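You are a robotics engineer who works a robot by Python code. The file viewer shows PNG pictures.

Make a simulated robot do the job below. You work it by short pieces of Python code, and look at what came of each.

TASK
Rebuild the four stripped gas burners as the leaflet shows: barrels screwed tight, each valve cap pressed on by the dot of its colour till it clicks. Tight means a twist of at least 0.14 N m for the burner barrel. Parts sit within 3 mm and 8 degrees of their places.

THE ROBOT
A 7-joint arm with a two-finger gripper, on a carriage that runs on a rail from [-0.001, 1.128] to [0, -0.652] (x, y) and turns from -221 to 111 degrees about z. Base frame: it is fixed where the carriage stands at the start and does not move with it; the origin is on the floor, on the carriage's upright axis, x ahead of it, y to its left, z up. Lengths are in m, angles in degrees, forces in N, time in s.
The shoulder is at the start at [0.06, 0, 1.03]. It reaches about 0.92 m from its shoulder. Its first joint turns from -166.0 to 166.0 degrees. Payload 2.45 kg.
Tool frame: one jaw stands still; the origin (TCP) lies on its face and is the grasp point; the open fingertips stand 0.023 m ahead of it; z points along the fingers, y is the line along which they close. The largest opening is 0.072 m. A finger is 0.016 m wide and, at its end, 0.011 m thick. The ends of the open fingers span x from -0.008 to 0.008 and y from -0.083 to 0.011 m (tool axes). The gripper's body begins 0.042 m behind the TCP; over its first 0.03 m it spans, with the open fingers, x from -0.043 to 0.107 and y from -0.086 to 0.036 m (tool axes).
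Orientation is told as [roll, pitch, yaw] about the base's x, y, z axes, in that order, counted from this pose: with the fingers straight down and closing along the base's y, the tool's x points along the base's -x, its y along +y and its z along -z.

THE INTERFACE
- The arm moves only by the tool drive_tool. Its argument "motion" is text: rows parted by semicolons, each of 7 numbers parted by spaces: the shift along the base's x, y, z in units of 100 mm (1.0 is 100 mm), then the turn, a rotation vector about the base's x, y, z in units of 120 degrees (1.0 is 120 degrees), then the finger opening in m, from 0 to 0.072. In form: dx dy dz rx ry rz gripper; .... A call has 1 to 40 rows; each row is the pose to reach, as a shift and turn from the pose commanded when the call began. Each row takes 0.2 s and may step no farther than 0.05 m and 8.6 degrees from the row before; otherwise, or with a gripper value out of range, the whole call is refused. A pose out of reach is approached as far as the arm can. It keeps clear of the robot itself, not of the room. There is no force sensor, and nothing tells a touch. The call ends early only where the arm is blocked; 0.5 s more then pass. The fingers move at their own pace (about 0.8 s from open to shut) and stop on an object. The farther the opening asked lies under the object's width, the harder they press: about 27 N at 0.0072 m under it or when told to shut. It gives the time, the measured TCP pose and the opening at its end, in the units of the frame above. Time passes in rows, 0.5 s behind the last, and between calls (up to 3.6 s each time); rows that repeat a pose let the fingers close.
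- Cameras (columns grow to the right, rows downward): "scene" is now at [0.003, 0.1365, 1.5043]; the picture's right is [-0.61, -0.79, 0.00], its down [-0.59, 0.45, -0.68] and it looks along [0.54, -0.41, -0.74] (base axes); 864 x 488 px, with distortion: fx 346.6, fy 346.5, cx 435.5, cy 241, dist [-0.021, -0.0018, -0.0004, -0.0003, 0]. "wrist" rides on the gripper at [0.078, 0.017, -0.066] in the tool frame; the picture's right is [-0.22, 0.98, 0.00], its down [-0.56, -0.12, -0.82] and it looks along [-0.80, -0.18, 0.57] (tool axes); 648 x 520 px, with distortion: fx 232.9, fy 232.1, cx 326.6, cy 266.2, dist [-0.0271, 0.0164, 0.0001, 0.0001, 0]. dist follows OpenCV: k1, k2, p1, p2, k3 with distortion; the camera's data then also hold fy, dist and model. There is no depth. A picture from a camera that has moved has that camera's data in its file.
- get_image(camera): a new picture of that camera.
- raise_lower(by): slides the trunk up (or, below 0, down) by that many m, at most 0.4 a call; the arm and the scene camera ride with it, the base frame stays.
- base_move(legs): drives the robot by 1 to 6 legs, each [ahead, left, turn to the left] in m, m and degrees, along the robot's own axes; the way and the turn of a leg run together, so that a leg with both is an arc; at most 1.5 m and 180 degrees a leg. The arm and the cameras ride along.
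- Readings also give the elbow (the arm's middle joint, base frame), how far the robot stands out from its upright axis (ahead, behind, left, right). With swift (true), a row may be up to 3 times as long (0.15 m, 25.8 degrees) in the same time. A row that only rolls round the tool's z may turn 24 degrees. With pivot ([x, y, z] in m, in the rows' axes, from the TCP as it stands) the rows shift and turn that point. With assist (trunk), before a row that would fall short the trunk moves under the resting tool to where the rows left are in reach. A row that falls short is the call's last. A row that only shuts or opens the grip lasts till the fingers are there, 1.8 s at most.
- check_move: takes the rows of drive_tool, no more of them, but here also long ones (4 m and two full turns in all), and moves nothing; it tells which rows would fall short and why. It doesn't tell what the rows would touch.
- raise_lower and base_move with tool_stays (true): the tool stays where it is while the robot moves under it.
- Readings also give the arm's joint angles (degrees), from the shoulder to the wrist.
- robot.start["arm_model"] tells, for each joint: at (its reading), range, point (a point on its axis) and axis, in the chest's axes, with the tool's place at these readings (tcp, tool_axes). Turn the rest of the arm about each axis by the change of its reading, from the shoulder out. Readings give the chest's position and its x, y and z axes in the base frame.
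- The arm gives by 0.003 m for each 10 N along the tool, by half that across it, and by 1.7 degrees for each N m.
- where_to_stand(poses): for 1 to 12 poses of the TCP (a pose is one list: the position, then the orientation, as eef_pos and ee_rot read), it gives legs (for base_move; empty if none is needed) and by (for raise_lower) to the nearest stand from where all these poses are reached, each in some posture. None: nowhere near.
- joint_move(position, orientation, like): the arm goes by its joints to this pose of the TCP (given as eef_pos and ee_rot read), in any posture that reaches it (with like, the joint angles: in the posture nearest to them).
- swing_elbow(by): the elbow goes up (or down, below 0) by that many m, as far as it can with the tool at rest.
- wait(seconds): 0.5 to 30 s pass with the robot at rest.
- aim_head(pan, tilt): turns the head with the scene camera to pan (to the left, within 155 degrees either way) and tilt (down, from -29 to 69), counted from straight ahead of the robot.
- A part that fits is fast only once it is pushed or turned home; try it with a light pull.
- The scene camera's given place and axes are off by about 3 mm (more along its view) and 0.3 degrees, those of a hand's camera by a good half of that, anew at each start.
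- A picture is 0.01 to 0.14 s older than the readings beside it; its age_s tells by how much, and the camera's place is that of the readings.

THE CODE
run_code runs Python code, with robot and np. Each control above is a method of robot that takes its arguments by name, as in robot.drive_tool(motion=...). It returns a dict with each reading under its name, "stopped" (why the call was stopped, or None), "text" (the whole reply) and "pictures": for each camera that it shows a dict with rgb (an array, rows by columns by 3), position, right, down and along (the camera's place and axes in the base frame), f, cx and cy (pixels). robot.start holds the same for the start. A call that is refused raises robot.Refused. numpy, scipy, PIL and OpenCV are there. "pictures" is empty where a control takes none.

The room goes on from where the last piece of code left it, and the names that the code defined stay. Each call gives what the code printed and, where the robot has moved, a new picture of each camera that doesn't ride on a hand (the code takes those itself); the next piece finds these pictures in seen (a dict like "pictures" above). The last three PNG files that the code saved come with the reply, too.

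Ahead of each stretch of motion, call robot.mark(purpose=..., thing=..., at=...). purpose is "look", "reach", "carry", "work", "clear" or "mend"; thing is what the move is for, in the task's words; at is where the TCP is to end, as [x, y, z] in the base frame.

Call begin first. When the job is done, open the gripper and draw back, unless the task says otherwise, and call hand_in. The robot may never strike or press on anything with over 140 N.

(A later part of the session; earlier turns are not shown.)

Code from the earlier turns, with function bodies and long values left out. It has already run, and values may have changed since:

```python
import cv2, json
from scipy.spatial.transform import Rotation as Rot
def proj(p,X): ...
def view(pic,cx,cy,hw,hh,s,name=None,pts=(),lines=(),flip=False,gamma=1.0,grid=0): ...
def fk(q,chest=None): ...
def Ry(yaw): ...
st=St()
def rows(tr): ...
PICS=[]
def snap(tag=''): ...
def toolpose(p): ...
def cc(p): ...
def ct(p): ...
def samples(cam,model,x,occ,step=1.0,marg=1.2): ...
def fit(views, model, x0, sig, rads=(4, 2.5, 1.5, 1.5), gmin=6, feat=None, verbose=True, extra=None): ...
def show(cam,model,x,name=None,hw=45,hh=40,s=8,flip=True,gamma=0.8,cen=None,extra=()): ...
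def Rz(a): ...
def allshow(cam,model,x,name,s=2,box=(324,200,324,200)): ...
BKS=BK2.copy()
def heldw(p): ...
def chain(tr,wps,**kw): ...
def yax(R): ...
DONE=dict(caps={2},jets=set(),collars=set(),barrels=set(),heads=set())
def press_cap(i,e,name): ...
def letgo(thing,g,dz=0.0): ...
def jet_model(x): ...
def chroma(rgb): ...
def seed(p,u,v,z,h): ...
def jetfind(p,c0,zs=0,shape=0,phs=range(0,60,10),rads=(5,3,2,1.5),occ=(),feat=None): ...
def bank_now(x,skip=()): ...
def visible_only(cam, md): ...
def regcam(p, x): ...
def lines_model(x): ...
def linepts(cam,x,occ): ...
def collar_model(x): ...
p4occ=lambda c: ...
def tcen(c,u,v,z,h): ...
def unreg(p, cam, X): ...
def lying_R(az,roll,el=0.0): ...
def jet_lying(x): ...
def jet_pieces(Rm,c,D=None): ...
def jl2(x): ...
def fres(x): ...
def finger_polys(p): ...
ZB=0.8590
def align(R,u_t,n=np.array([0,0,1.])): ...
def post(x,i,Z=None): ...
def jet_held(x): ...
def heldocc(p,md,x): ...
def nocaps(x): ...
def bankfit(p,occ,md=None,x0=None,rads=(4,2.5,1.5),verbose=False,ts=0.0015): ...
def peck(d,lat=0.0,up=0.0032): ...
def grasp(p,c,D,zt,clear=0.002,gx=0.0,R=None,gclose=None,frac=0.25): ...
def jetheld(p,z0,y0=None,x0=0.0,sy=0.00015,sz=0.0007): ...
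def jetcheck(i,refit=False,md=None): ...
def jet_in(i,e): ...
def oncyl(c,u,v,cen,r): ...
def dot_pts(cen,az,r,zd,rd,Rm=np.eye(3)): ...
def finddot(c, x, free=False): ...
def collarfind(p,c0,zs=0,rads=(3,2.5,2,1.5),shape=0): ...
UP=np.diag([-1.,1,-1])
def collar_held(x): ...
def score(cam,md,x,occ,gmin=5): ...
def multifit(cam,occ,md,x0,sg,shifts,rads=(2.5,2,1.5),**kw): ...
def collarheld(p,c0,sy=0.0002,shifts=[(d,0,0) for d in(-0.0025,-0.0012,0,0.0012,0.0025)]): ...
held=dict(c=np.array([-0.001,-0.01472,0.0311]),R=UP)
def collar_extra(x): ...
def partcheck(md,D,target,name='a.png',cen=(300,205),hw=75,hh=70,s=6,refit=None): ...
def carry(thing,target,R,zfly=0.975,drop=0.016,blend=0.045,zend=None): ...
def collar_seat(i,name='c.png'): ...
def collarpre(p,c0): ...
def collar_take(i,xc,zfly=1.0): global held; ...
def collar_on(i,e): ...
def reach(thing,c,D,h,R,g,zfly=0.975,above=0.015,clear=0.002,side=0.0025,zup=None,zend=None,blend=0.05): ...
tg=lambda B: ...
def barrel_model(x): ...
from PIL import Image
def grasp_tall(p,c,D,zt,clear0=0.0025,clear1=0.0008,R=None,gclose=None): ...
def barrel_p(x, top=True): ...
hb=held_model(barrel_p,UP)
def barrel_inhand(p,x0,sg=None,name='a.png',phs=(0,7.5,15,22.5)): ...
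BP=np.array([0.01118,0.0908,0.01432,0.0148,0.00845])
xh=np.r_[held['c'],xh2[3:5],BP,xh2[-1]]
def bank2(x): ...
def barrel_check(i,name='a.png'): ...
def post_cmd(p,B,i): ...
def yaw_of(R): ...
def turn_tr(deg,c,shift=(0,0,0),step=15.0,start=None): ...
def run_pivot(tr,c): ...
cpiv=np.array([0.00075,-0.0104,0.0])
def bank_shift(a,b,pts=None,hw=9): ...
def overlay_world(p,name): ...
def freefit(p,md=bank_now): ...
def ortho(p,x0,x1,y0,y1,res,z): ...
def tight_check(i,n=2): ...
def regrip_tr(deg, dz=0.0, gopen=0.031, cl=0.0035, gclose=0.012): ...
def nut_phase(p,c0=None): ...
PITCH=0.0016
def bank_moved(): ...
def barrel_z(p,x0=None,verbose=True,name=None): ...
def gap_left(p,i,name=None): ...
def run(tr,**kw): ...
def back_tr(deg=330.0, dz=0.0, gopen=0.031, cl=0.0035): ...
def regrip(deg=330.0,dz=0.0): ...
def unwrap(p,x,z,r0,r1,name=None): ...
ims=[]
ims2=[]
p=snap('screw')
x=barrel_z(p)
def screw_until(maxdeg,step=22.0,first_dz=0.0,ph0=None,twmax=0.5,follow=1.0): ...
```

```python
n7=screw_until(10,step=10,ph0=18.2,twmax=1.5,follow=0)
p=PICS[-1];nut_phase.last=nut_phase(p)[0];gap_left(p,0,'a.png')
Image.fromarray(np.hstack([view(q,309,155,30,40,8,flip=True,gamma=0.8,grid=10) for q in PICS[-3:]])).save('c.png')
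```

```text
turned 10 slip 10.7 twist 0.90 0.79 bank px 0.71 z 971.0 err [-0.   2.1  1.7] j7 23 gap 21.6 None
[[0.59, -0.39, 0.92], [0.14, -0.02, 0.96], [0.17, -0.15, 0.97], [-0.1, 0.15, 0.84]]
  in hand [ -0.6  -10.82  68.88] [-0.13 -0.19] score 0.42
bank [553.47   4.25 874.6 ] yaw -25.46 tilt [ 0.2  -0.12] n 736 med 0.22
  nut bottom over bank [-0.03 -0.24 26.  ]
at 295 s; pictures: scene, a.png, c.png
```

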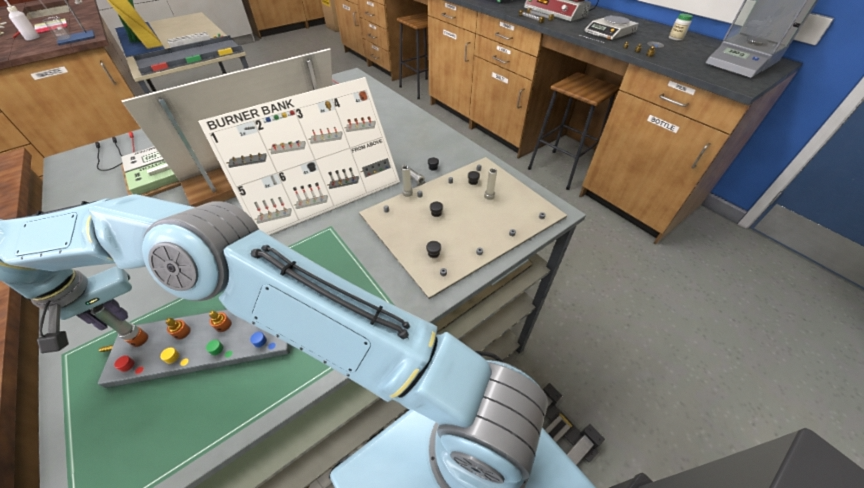

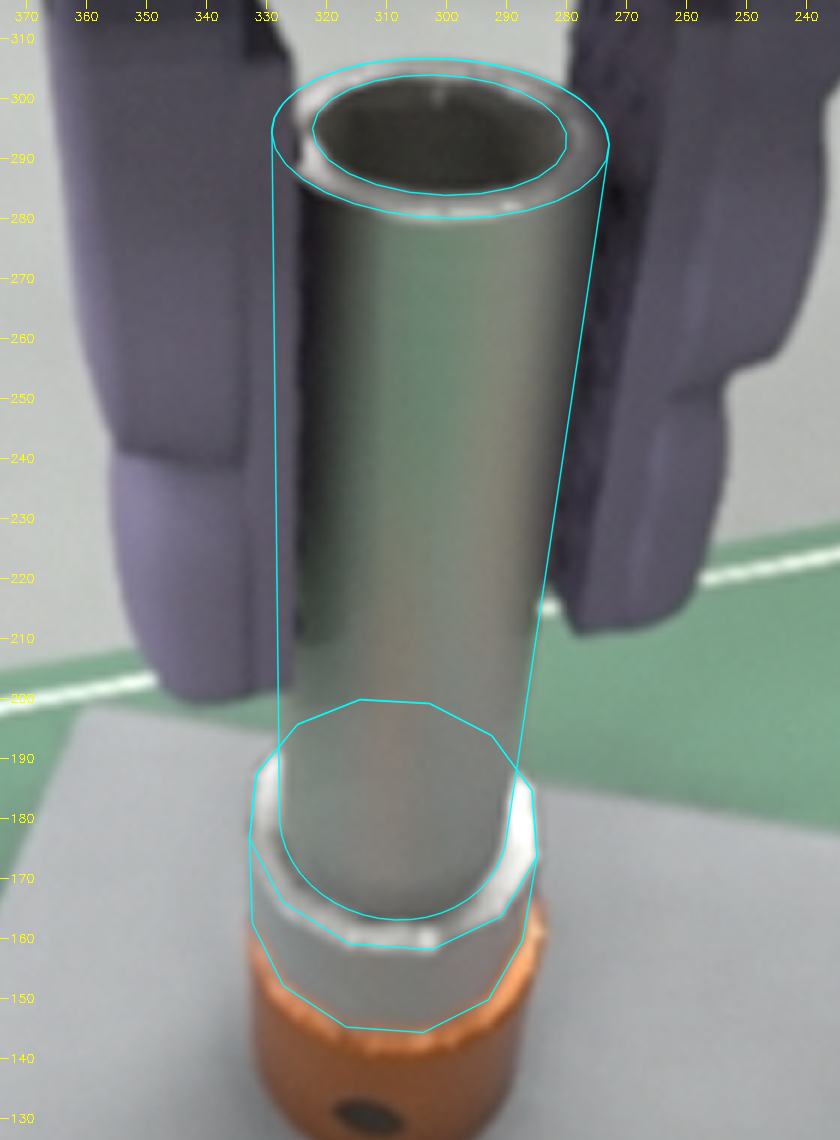

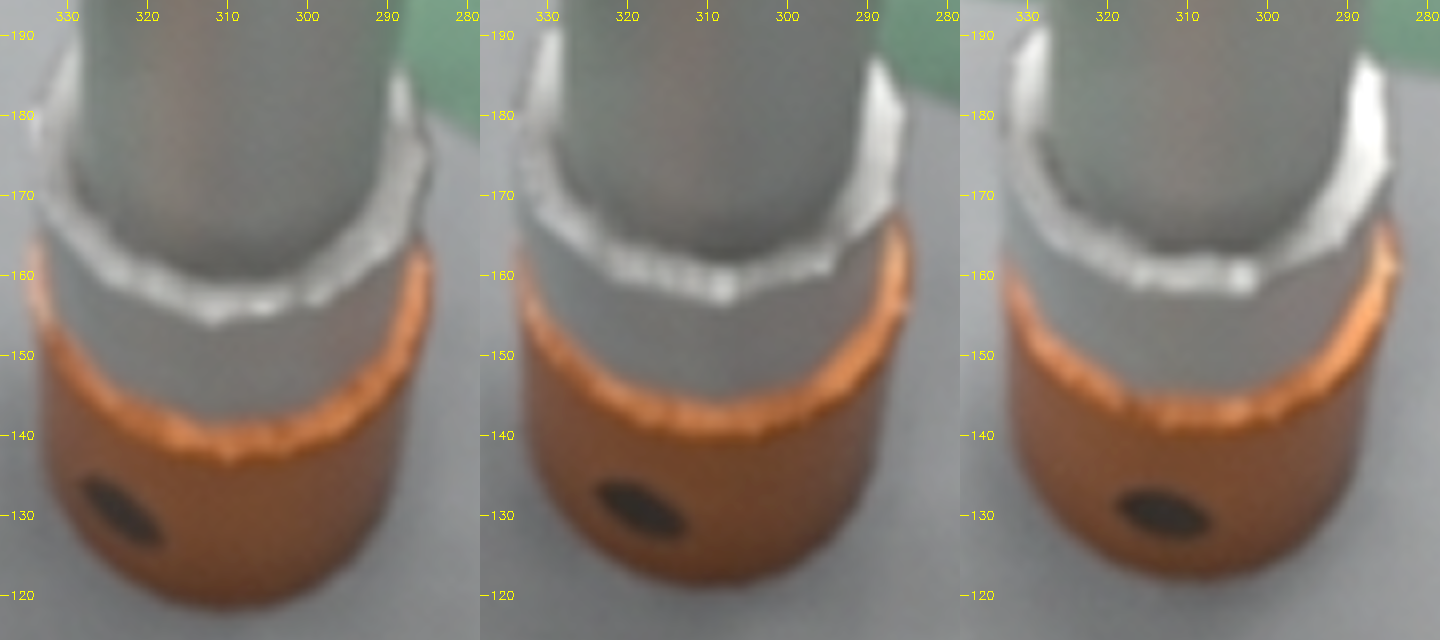

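```python
DONE['barrels'].add(0);BZ=0.026
def reach_from_barrel(thing,c,D,h,R,g,ztop=0.9914,above=0.014,clear=0.004,zfly=None,gopen=None,via=(),side=0.0035):
    pre=np.array(c)+[0,0,h+above+0.023]+yax(R)*(D/2+clear)
    g0=gopen or g;s0=st.p+yax(st.R)*side+[0,0,0.002];up=s0.copy();up[2]=ztop+0.023+0.028
    tr=chain([(st.p,st.R,g0),(s0,st.R,g0)],[(up,)]+list(via)+[(np.r_[pre[:2],zfly or pre[2]+0.03],R,g),(pre,)],blend=0.02,v1=0.005,acc=0.012)
    ck=robot.check_move(motion=rows(tr[:40]))['text'];assert ck.startswith('every row'),ck
    print(len(tr),'rows')
    robot.mark(purpose='reach',thing=thing,at=(pre-[0,0,above+0.02]).round(3).tolist())
    r=run(tr);return snap(thing+'_pre')
b3=np.array([0.515,-0.7525,ZB])
p=reach_from_barrel('burner barrel',b3,0.0222,0.090,Ry(45),0.036)
def barrel_stand(p,c0,name='b.png'):
    c=cc(p);occ=finger_polys(p);best=[]
    for d in ([0,0],[.002,0],[-.002,0],[0,.002],[0,-.002],[.003,.003],[-.003,-.003],[.003,-.003],[-.003,.003]):
        x=fit([(c,occ)],barrel_p,np.r_[c0[:2]+d,c0[2],BP,0.1],[.003,.003,.0006,0,0,0,0,0,.3],rads=(3,2,1.5,1.2),gmin=4,verbose=False);best.append((score(c,barrel_p,x,occ,gmin=4),x))
    best.sort(key=lambda t:t[0]);x=best[0][1];pt,Rt=toolpose(p)
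    print('barrel',np.round(x[:3]*1000,2),'scores',[round(b[0],2) for b in best[:4]],'top in tool',np.round(Rt.T@(x[:3]+[0,0,BP[1]]-pt)*1000,2))
    show(c,barrel_p,x,name,hw=50,hh=70,s=7,cen=(306,160));return x
xb=barrel_stand(p,b3)
view(p,324,260,324,260,2,'a.png',flip=True,gamma=0.8);pb3=p
```

```text
26 rows
t 300.7 stop None cmd [ 0.5043 -0.7418  0.986 ] err mm [ 1.5  2.  -0.4] deg [ 0.    0.28 -0.3 ] gap 0.0363 q [62.7, 51.0, 35.8, 70.4, -52.4, 80.1, -93.6] chest [0.0011, -0.3001, 1.0286]
barrel [ 515.6  -754.12  857.09] scores [0.44, 0.44, 0.6, 0.66] top in tool [  1.68 -14.9   38.23]
at 301 s; pictures: scene, b.png, a.png
```

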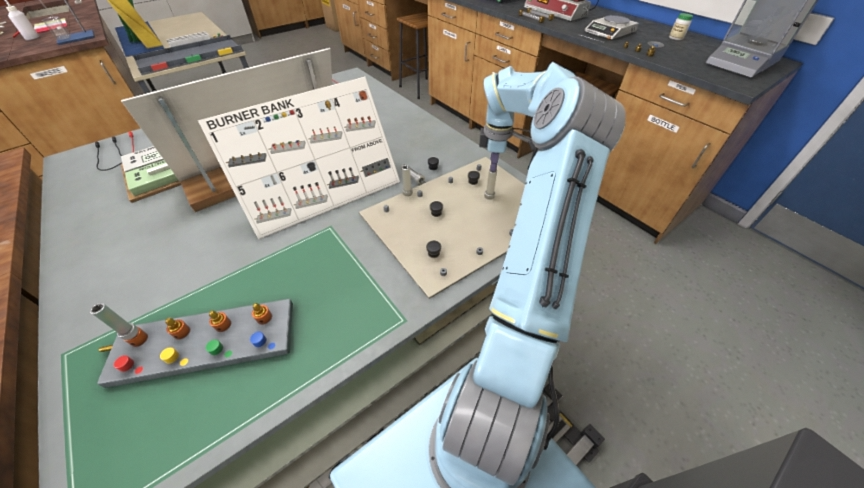

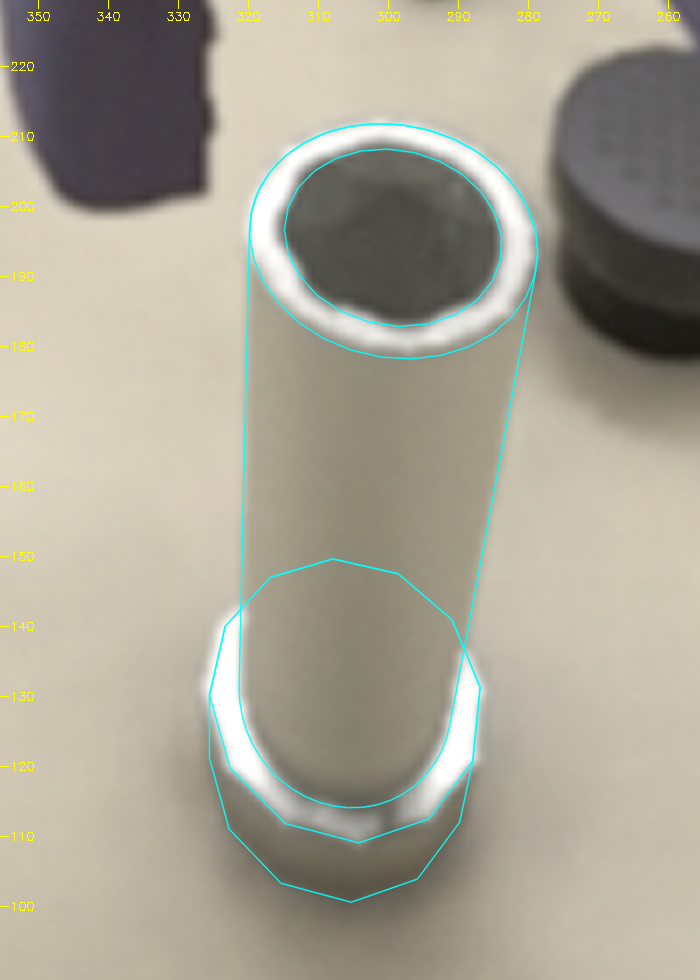

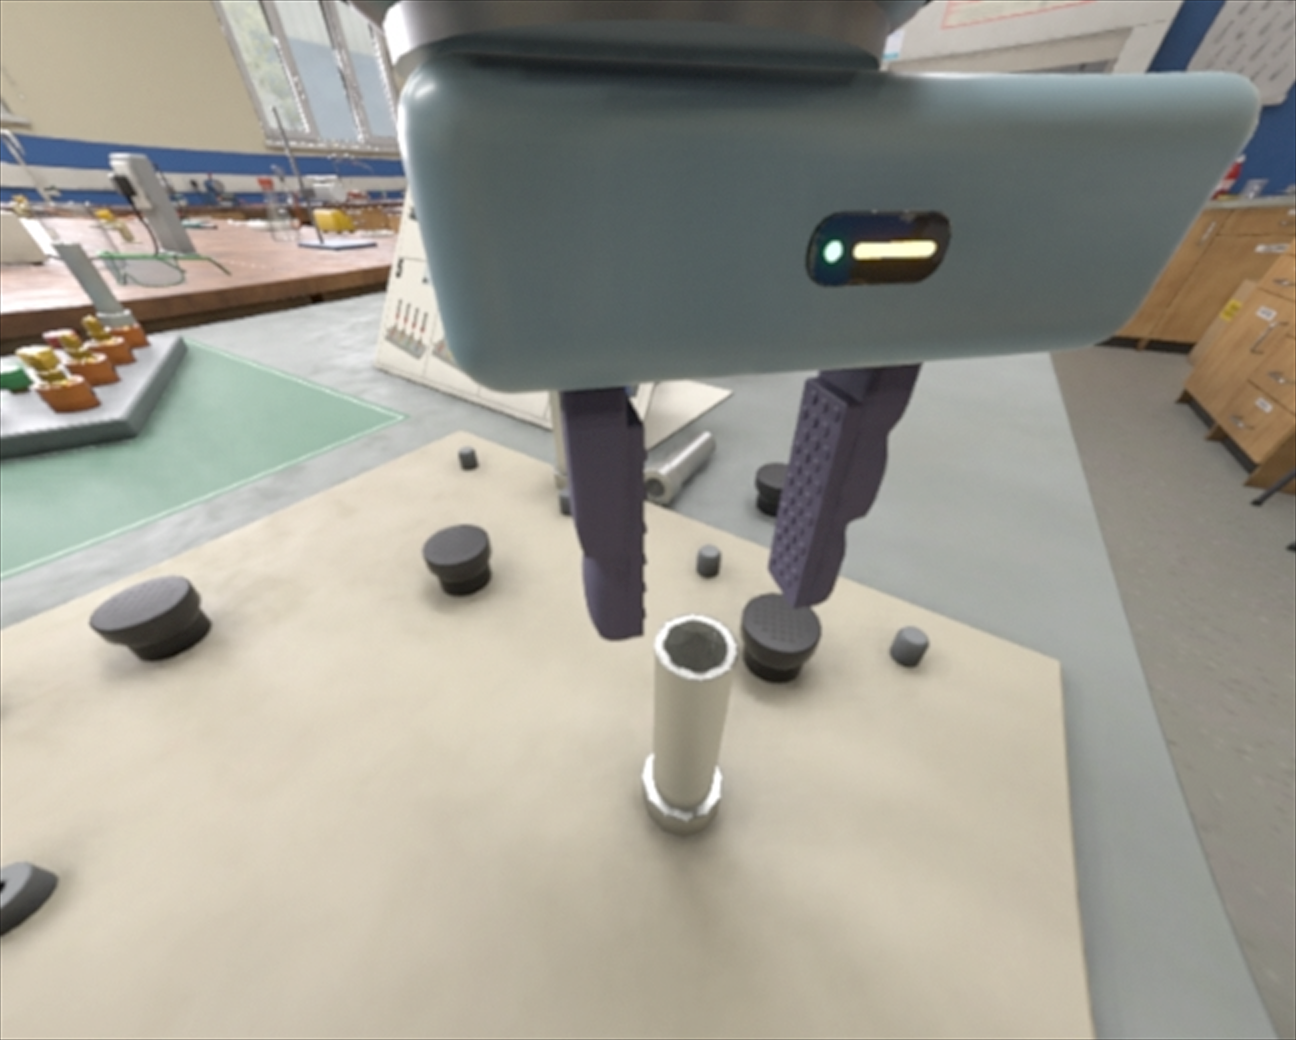

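```python
def take_barrel(p,xb):
    global xh
    r=grasp_tall(p,xb[:3],0.0222,0.045)
    p=snap('b_held');pt,Rt=toolpose(p);c0=Rt.T@(xb[:3]-pt);print('expected',np.round(c0*1000,2))
    held['c']=np.array([c0[0],-0.01055,c0[2]]);nut_phase.last=nut_phase(p)[0]
    x0=np.r_[held['c'],0,0,BP,np.radians(nut_phase.last)]
    x=barrel_inhand(p,x0,sg=[.002,.0003,.0015,.004,.004,0,0,0,0,0,.1],phs=(0,))
    x2=barrel_z(p,x0)
    xh=x2;held['c']=x2[:3].copy();return p
robot.mark(purpose='reach',thing='burner barrel',at=[0.507,-0.746,0.926])
p=take_barrel(p,xb)
```

```text
t 302.6 stop None cmd [ 0.5051 -0.7452  0.9249] err mm [ 2.3 -0.4  0.8] deg [-0.07  0.21 -0.3 ] gap 0.0214 q [63.4, 55.9, 36.2, 72.6, -54.3, 73.2, -88.7] chest [0.0005, -0.299, 1.0289]
expected [ -2.64 -12.03  68.75]
in hand [ -1.25 -10.56  67.31] tilt [-0.09 -0.39] shape [11.18 90.8  14.32 14.8   8.45] phase 18.9 sd [0.05 0.03 0.06] [0.04 0.06] score 0.40 med 0.18
  in hand [ -1.25 -10.57  67.39] [-0.08 -0.31] score 0.40
at 303 s; pictures: scene, a.png
```

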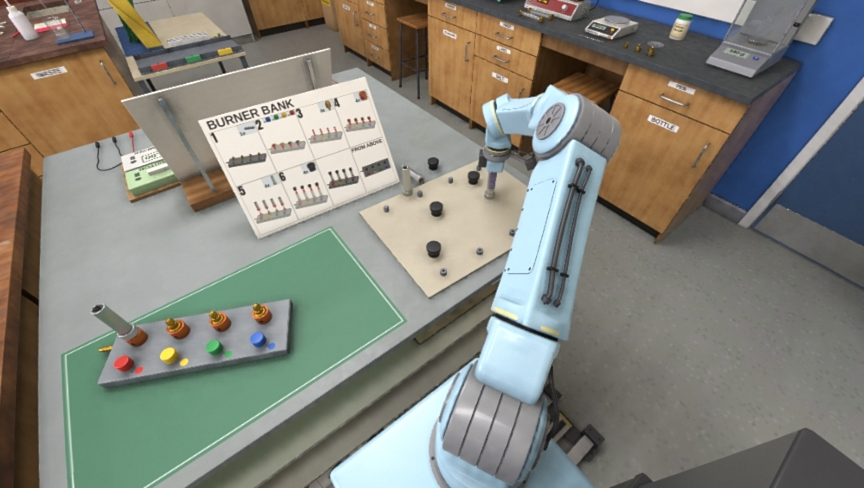

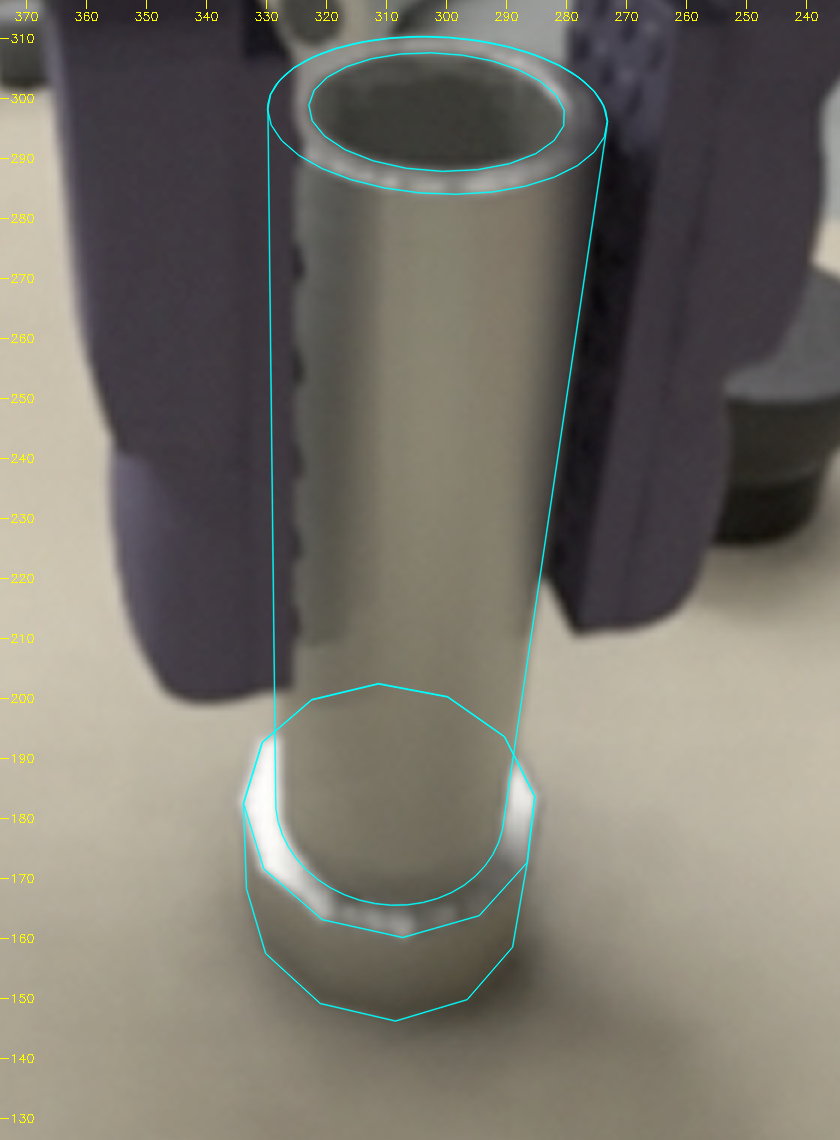

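```python
def barrel_check(i,name='a.png'):
    p=snap('barrel');occ=finger_polys(p)+heldocc(p,hb,xh)
    Bs=[bankfit(p,occ,bank2),bankfit(p,occ,bank3)]
    es=[heldw(p)-post(B,i,0.0357) for B in Bs];print('barrel - spigot top',np.round(np.array(es)*1000,2).tolist())
    show(ct(p),hb,xh,name,hw=50,hh=55,s=9,cen=(313,160),extra=[(np.vstack([q,q[:1]]),(255,0,0)) for q in samples(cc(p),visible_only(cc(p),bank2),Bs[1],[])[1]])
    return p,Bs,np.mean(es,0)
def bank3(x):
    out=bank2(x)
    for q in out:
        if q['k'][0]=='collar': q['skip']=True
    return out
tgt=post(BKS,1,0.052)+[-0.0001,-0.0005,0]
r=carry('burner barrel',tgt,Ry(190),zfly=1.012,drop=0.02,blend=0.05,zend=1.02)
print(r["joints allow a turn about the tool's z of"])
p,Bs,e=barrel_check(1)
allshow(cc(p),visible_only(cc(p),bank2),Bs[1],'b.png',s=2,box=(324,200,324,200));None
```

```text
t 307.6 stop None cmd [0.5737 0.0301 0.994 ] err mm [ 0.9  0.9 -0.7] deg [ 0.   0.  -0.1] gap 0.0214 q [-4.1, 56.2, 58.5, 74.9, -73.3, 88.1, -152.6] chest [0.0004, -0.2991, 1.0307]
[360.0, -20.0]
bank [556.74   4.73 874.85] yaw -24.90 tilt [-0.17  0.08] n 1054 med 0.20
bank [556.57   4.79 874.86] yaw -25.01 tilt [-0.16  0.07] n 729 med 0.18
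barrel - spigot top [[0.53, 0.1, 15.67], [0.63, 0.07, 15.65]]
at 308 s; pictures: scene, a.png, b.png
```

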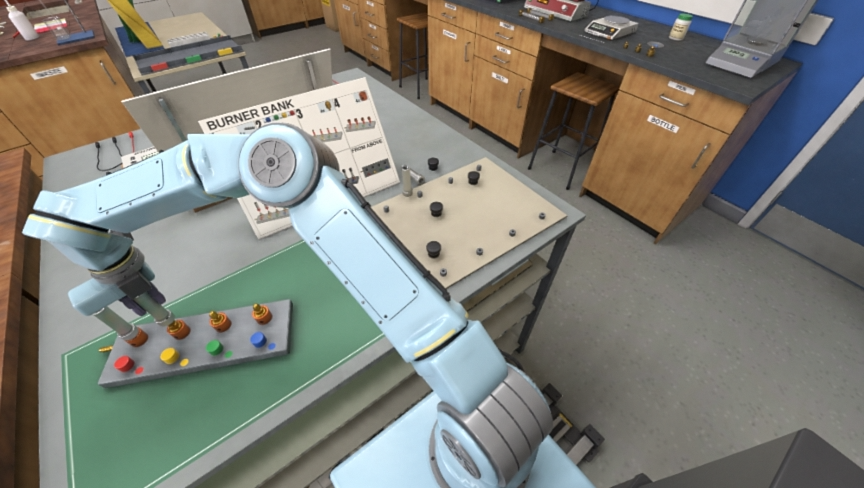

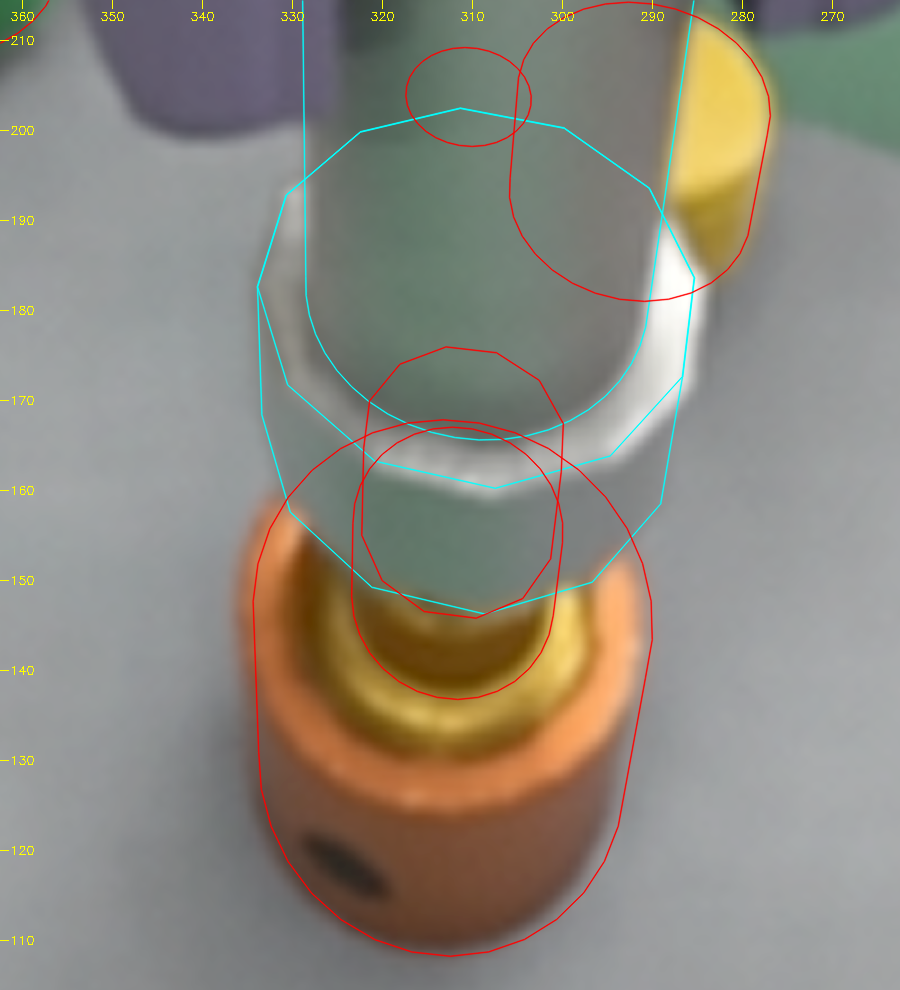

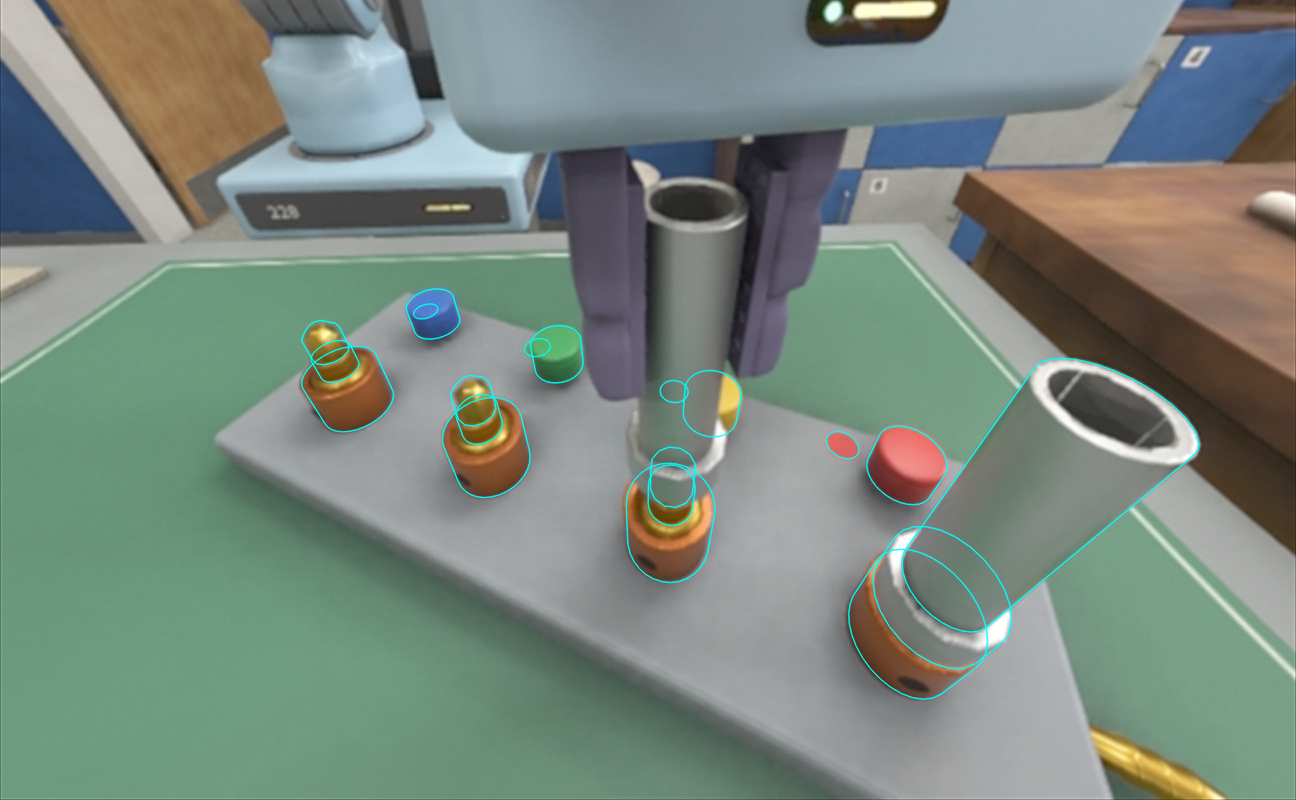

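```python
def lower_on(e,gain=0.9,pre=0.0015):
    tot=e[2]+0.0035+pre;ds=[d for d in np.arange(0.005,tot-0.008,0.005)]+[tot-0.0075,tot-0.005,tot-0.0025,tot]
    return run([(st.p+[-gain*e[0],-gain*e[1],-d],st.R,st.g) for d in ds if d>0.001])
r=lower_on(e+[0,0.0002,0])
p,Bs,e=barrel_check(1);nut_phase.last=nut_phase(p)[0];gap_left(p,1)
```

```text
t 309.0 stop None cmd [0.5732 0.0299 0.9733] err mm [1.5 0.2 1.4] deg [ 0.   0.  -0.2] gap 0.0214 q [-4.1, 57.5, 57.9, 76.2, -73.6, 85.7, -150.7] chest [0.0005, -0.2994, 1.0307]
bank [556.76   4.27 875.28] yaw -24.88 tilt [-0.17 -0.03] n 1128 med 0.22
bank [554.88   3.34 874.29] yaw -25.06 tilt [-0.06 -0.15] n 355 med 0.33
barrel - spigot top [[0.23, -0.03, -2.52], [2.08, 1.03, -1.63]]
  in hand [ -0.6  -10.51  67.02] [-0.08 -0.29] score 0.38
bank [556.76   4.28 875.28] yaw -24.88 tilt [-0.17 -0.03] n 1124 med 0.23
  nut bottom over bank [ 0.87  0.12 33.56]
at 309 s; pictures: scene, a.png
```

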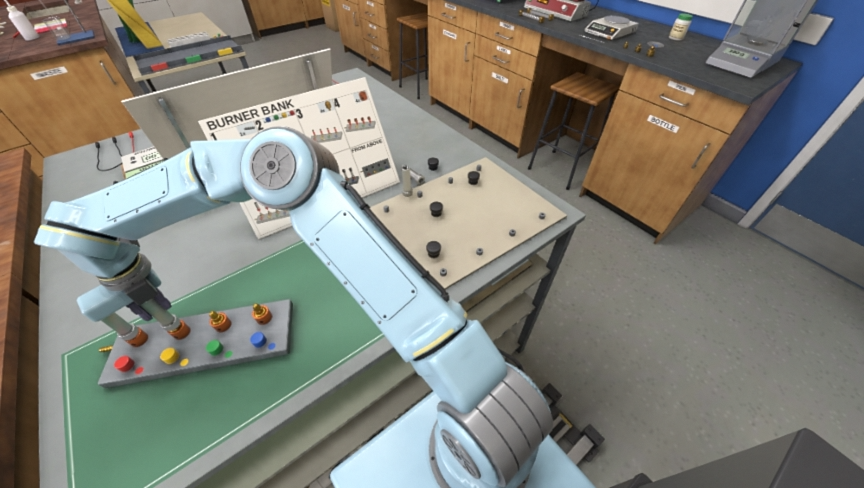

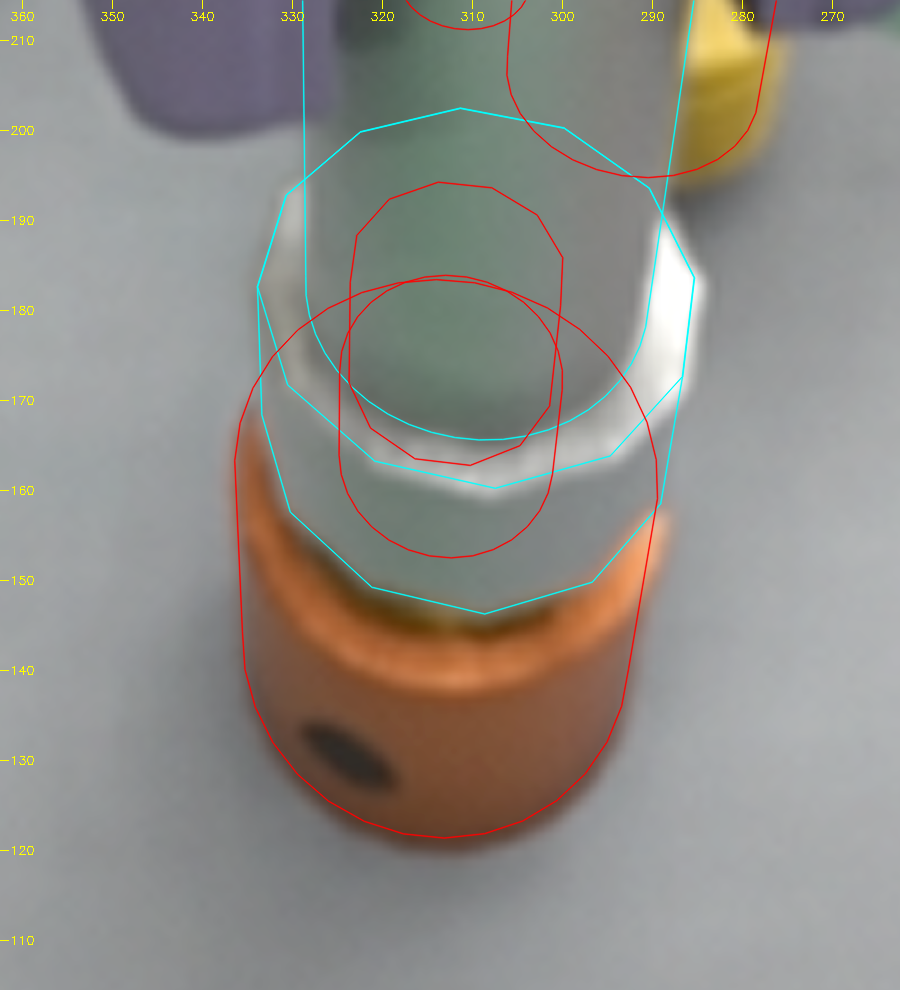

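```python
PITCH=0.0015
cpiv=np.array([-0.00135,-0.0104,0.0])
sc_before=robot.get_image(camera='scene')['pictures']['scene']
def sweep(deg,dz=0.0):
    tr=turn_tr(deg,cpiv,shift=(0,0,-PITCH*deg/360+dz),step=8.56)
    ck=robot.check_move(motion=rows(tr))['text'];assert ck.startswith('every row'),ck
    robot.mark(purpose='work',thing='burner barrel',at=tr[-1][0].round(3).tolist())
    r=run(tr);p=snap('screw');ph=nut_phase(p)[0];nut_phase.last=ph
    print('phase %.1f'%ph,'bank px %.2f'%bank_moved()[0]);return p
print('phase',nut_phase(PICS[-1])[0])
p=sweep(332);gap_left(p,1,'a.png')
```

```text
phase 18.786627191413267
Traceback (most recent call last):
  File "code145", line 11, in <module>
    p=sweep(332);gap_left(p,1,'a.png')
  File "code145", line 6, in sweep
    ck=robot.check_move(motion=rows(tr))['text'];assert ck.startswith('every row'),ck
                                                        ~~~~~~~~~~~~~^^^^^^^^^^^^^
AssertionError: would fall short: row 22, 23, 24, 25, 26, 27, 28, 29, 30, 31, 32, 33, 34, 35, 36, 37, 38, 39 (row 22: joint 7 at its end (1 is at the shoulder); short by 0.002 m and 148.0 degrees; another posture of the arm reaches the last pose; with assist the robot looks for a place from which the rows are in reach)
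at 309 s; pictures: scene
```

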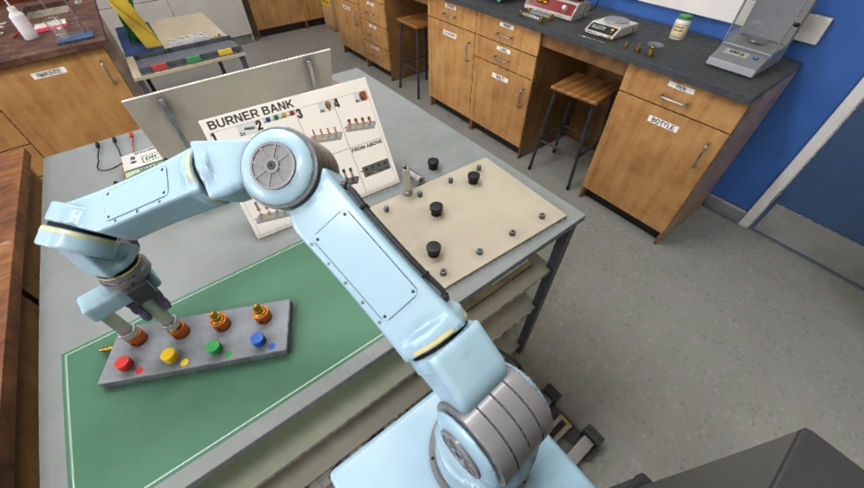

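```python
def rows(tr):
    out=[];prev=np.zeros(3)
    for p,R,g in tr:
        d=(p-st.p)*10;v=Rot.from_matrix(R@st.R.T).as_rotvec();a=np.linalg.norm(v)
        if a>1e-6:
            alt=v*(1-2*np.pi/a)
            if np.linalg.norm(alt-prev)<np.linalg.norm(v-prev): v=alt
        prev=v;rv=np.degrees(v)/120
        out.append(' '.join('%.5f'%x for x in (*d,*rv))+' %.4f'%g)
    return '; '.join(out)
p=sweep(332);gap_left(p,1,'a.png')
```

```text
t 317.2 stop None cmd [0.5775 0.0325 0.972 ] err mm [1.6 0.5 1.6] deg [ 0.06 -0.08  0.1 ] gap 0.0214 q [-28.7, 45.8, 6.9, 74.7, -25.1, 70.2, 159.2] chest [-0.0007, -0.3, 1.0308]
phase 22.8 bank px 0.36
  in hand [ -0.85 -10.36  67.43] [0.04 0.05] score 0.51
bank [556.91   6.86 875.77] yaw -25.86 tilt [0.04 0.1 ] n 755 med 0.21
  nut bottom over bank [ 0.46 -0.02 30.78]
at 317 s; pictures: scene, a.png
```

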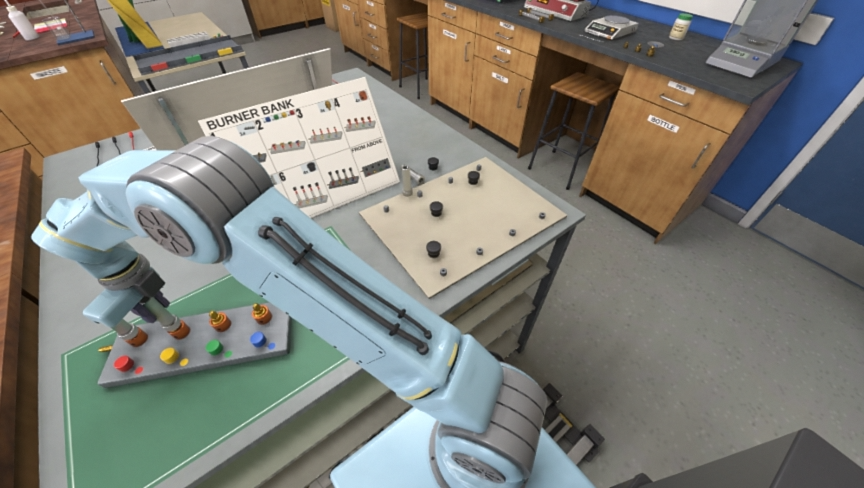

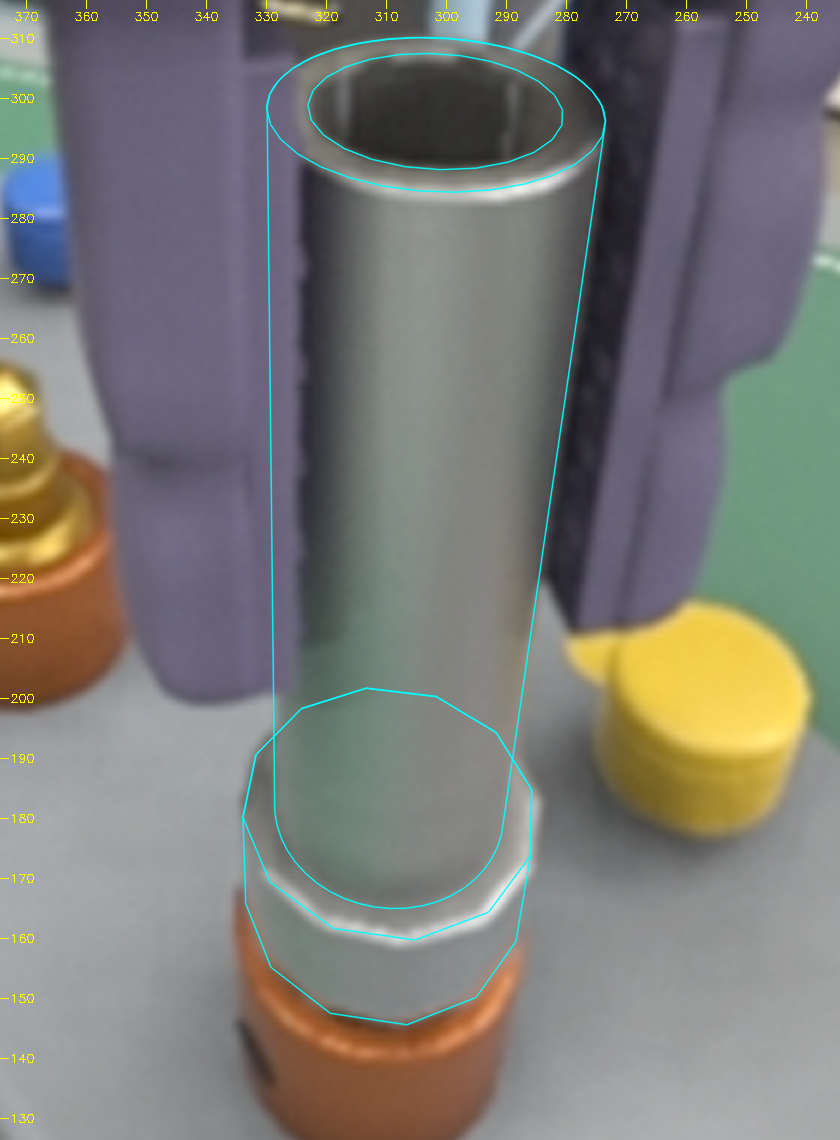

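```python
def regrip(deg,dz=0.0):
    tr=[(st.p,st.R,0.031)]+back_tr(deg,dz);tr.append((tr[-1][0],tr[-1][1],0.012))
    robot.mark(purpose='work',thing='burner barrel',at=tr[-1][0].round(3).tolist())
    r=run(tr);assert 0.0195<r['finger_gap']<0.023 and not r['stopped'];return r
def middle_sweeps(i,total,n=3,deg=282,dz0=0.0016):
    for k in range(n):
        regrip(deg,dz0 if k==0 else 0.0002)
        p=sweep(deg,dz=-0.0003 if k==0 else -0.0002);total+=deg;e=gap_left(p,i,'a.png');print('== total',total,'expected %.1f'%(32.1-1.5*total/360))
        if abs(e[2]*1000-(32.1-1.5*total/360))>1.0: break
    return total
tot=middle_sweeps(1,332)
```

```text
t 325.5 stop None cmd [0.5642 0.0308 0.9736] err mm [1.9 0.3 0.3] deg [-0.12 -0.29  0.3 ] gap 0.0211 q [-5.5, 54.8, 53.6, 78.3, -68.4, 81.8, -100.5] chest [-0.0007, -0.2997, 1.0313]
t 332.5 stop None cmd [0.5773 0.0322 0.9721] err mm [ 2.2 -1.4  1.7] deg [ 0.12 -0.16 -0.1 ] gap 0.0211 q [-28.0, 45.8, 8.3, 75.0, -26.1, 69.7, 160.2] chest [-0.0005, -0.2998, 1.0311]
phase 5.5 bank px 0.16
  in hand [ -0.98 -10.22  67.71] [ 0.02 -0.14] score 0.54
bank [555.6    6.88 874.98] yaw -25.71 tilt [-0.02  0.18] n 764 med 0.29
  nut bottom over bank [ 0.53  0.02 29.69]
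== total 614 expected 29.5
t 341.1 stop None cmd [0.564  0.0305 0.9723] err mm [ 1.5  1.2 -1. ] deg [-0.13 -0.15  0.2 ] gap 0.0204 q [-5.3, 55.2, 54.3, 78.3, -69.1, 82.1, -100.2] chest [-0.0007, -0.2996, 1.031]
t 348.1 stop None cmd [0.5771 0.032  0.9709] err mm [ 1.4  1.  -1. ] deg [ 0.06 -0.08 -0.1 ] gap 0.02 q [-27.7, 45.9, 8.8, 75.3, -26.5, 69.6, 160.6] chest [-0.0004, -0.2997, 1.0307]
phase 21.7 bank px 0.42
  in hand [-0.43 -9.69 67.31] [ 0.   -0.02] score 0.55
bank [555.7    6.47 875.08] yaw -26.08 tilt [0.13 0.14] n 765 med 0.30
  nut bottom over bank [ 0.52 -0.08 28.47]
== total 896 expected 28.4
t 356.4 stop None cmd [0.5637 0.0302 0.9711] err mm [2.4 2.4 0.8] deg [-0.14 -0.01  0.1 ] gap 0.0213 q [-5.5, 54.9, 53.7, 78.3, -68.5, 81.8, -100.0] chest [-0.0003, -0.2981, 1.029]
t 363.4 stop None cmd [0.5769 0.0317 0.9697] err mm [ 1.6 -0.1  0.1] deg [ 0.06 -0.08 -0.2 ] gap 0.0213 q [-27.4, 45.9, 9.2, 75.2, -26.9, 69.8, 160.8] chest [-0.0001, -0.298, 1.029]
phase 14.4 bank px 0.61
  in hand [ -0.31 -10.15  67.86] [-0.01 -0.06] score 0.52
bank [556.75   5.05 875.47] yaw -25.92 tilt [-0.13 -0.09] n 708 med 0.26
  nut bottom over bank [ 0.31 -0.14 27.14]
== total 1178 expected 27.2
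at 363 s; pictures: scene, a.png
```

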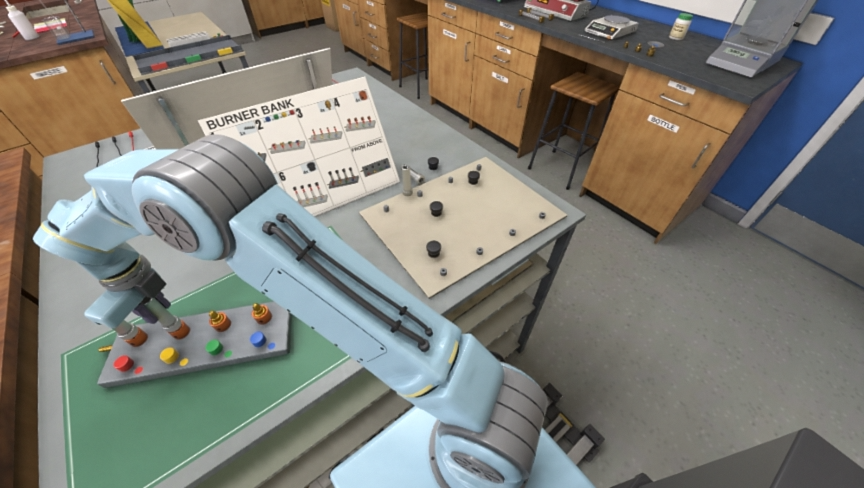

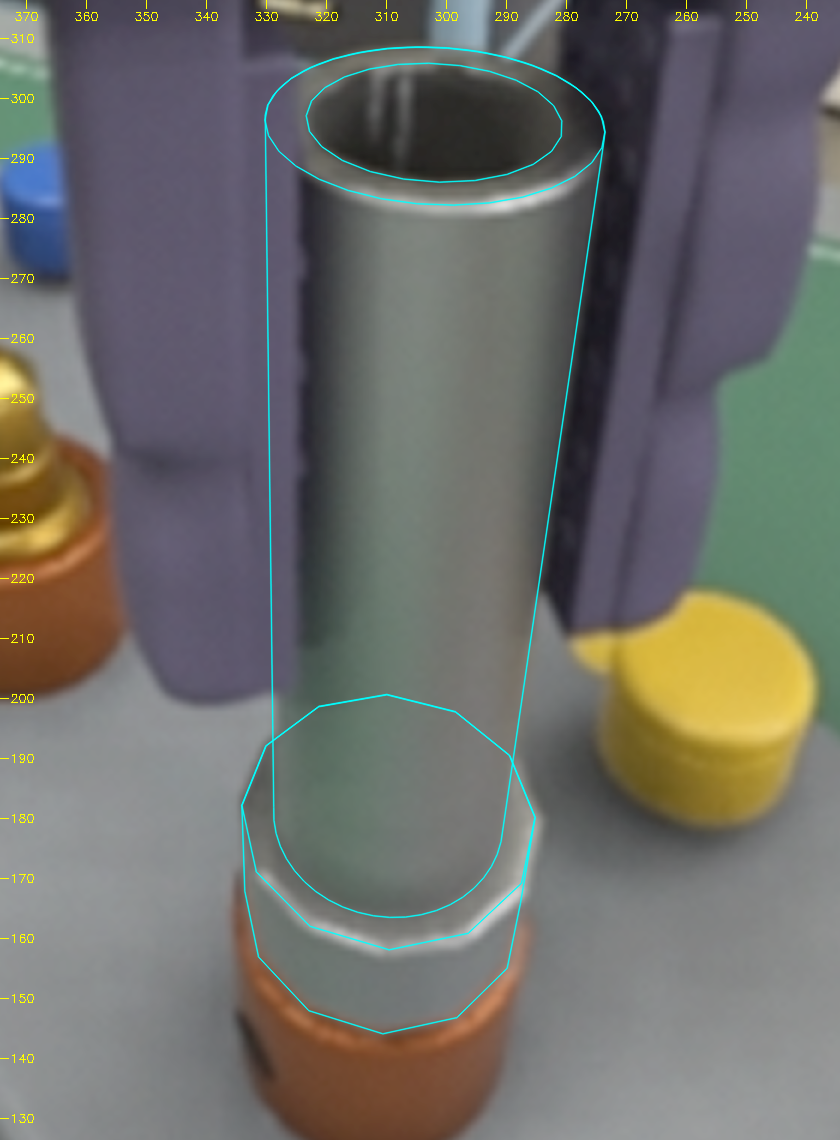

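```python
AX=np.array([0.5732,0.0299,0])+Ry(190)@cpiv
def back_tr(deg=330.0,dz=0.0,gopen=0.031,cl=0.0035):
    A=np.r_[AX[:2],st.p[2]];R0=st.R;tr=[];n=int(np.ceil(deg/8.55-0.5))+1
    for k in range(1,n+1):
        R=Rz(np.radians(deg*min(1,(k-0.5)/(n-0.5))))@R0
        c=cpiv-[0,cl*(1 if k<n-1 else 0.6 if k==n-1 else 0.0),0]
        tr.append((A+[0,0,dz*min(1,k/3)]-R@c,R,gopen))
    return tr
def finish(i,total,back=298):
    regrip(back,0.0002);ph0=nut_phase(snap('regrip'))[0]
    p=sweep(1442-total,dz=-0.0002);print('phase at grip %.1f'%ph0)
    ph=nut_phase.last
    n=screw_until(back-(1442-total),step=12,ph0=ph,twmax=1.6,follow=0)
    Image.fromarray(np.hstack([view(q,309,155,30,40,8,flip=True,gamma=0.8,grid=10) for q in PICS[-3:]])).save('c.png')
    p=PICS[-1];nut_phase.last=nut_phase(p)[0];gap_left(p,i,'a.png')
finish(1,tot)
```

```text
t 372.1 stop None cmd [0.5671 0.0299 0.9699] err mm [2.  0.2 0.8] deg [-0.05  0.13  0.3 ] gap 0.0208 q [-4.6, 56.4, 56.1, 77.8, -71.1, 83.5, -116.2] chest [-0.0004, -0.3, 1.03]
t 378.7 stop None cmd [0.5804 0.038  0.9686] err mm [ 2.1 -0.1  2.2] deg [-0.19  0.06  0.3 ] gap 0.0208 q [-23.5, 47.8, 17.3, 73.3, -34.6, 72.0, 130.3] chest [-0.0003, -0.3, 1.0302]
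phase 14.3 bank px 0.33
phase at grip 11.6
turned 12 slip 11.4 twist 0.50 0.25 bank px 0.16 z 969.5 err [2.8 1.2 0.9] j7 141 gap 21.5 None
[[0.01, -0.13, 0.99], [0.14, -0.08, 0.96], [0.03, -0.06, 0.99], [0.03, 0.14, 0.97]]
  in hand [ -1.79 -10.62  68.55] [0.05 0.04] score 0.53
bank [556.5    6.08 876.29] yaw -26.36 tilt [-0.17 -0.03] n 532 med 0.19
  nut bottom over bank [ 0.13 -0.23 25.4 ]
at 379 s; pictures: scene, c.png, a.png
```

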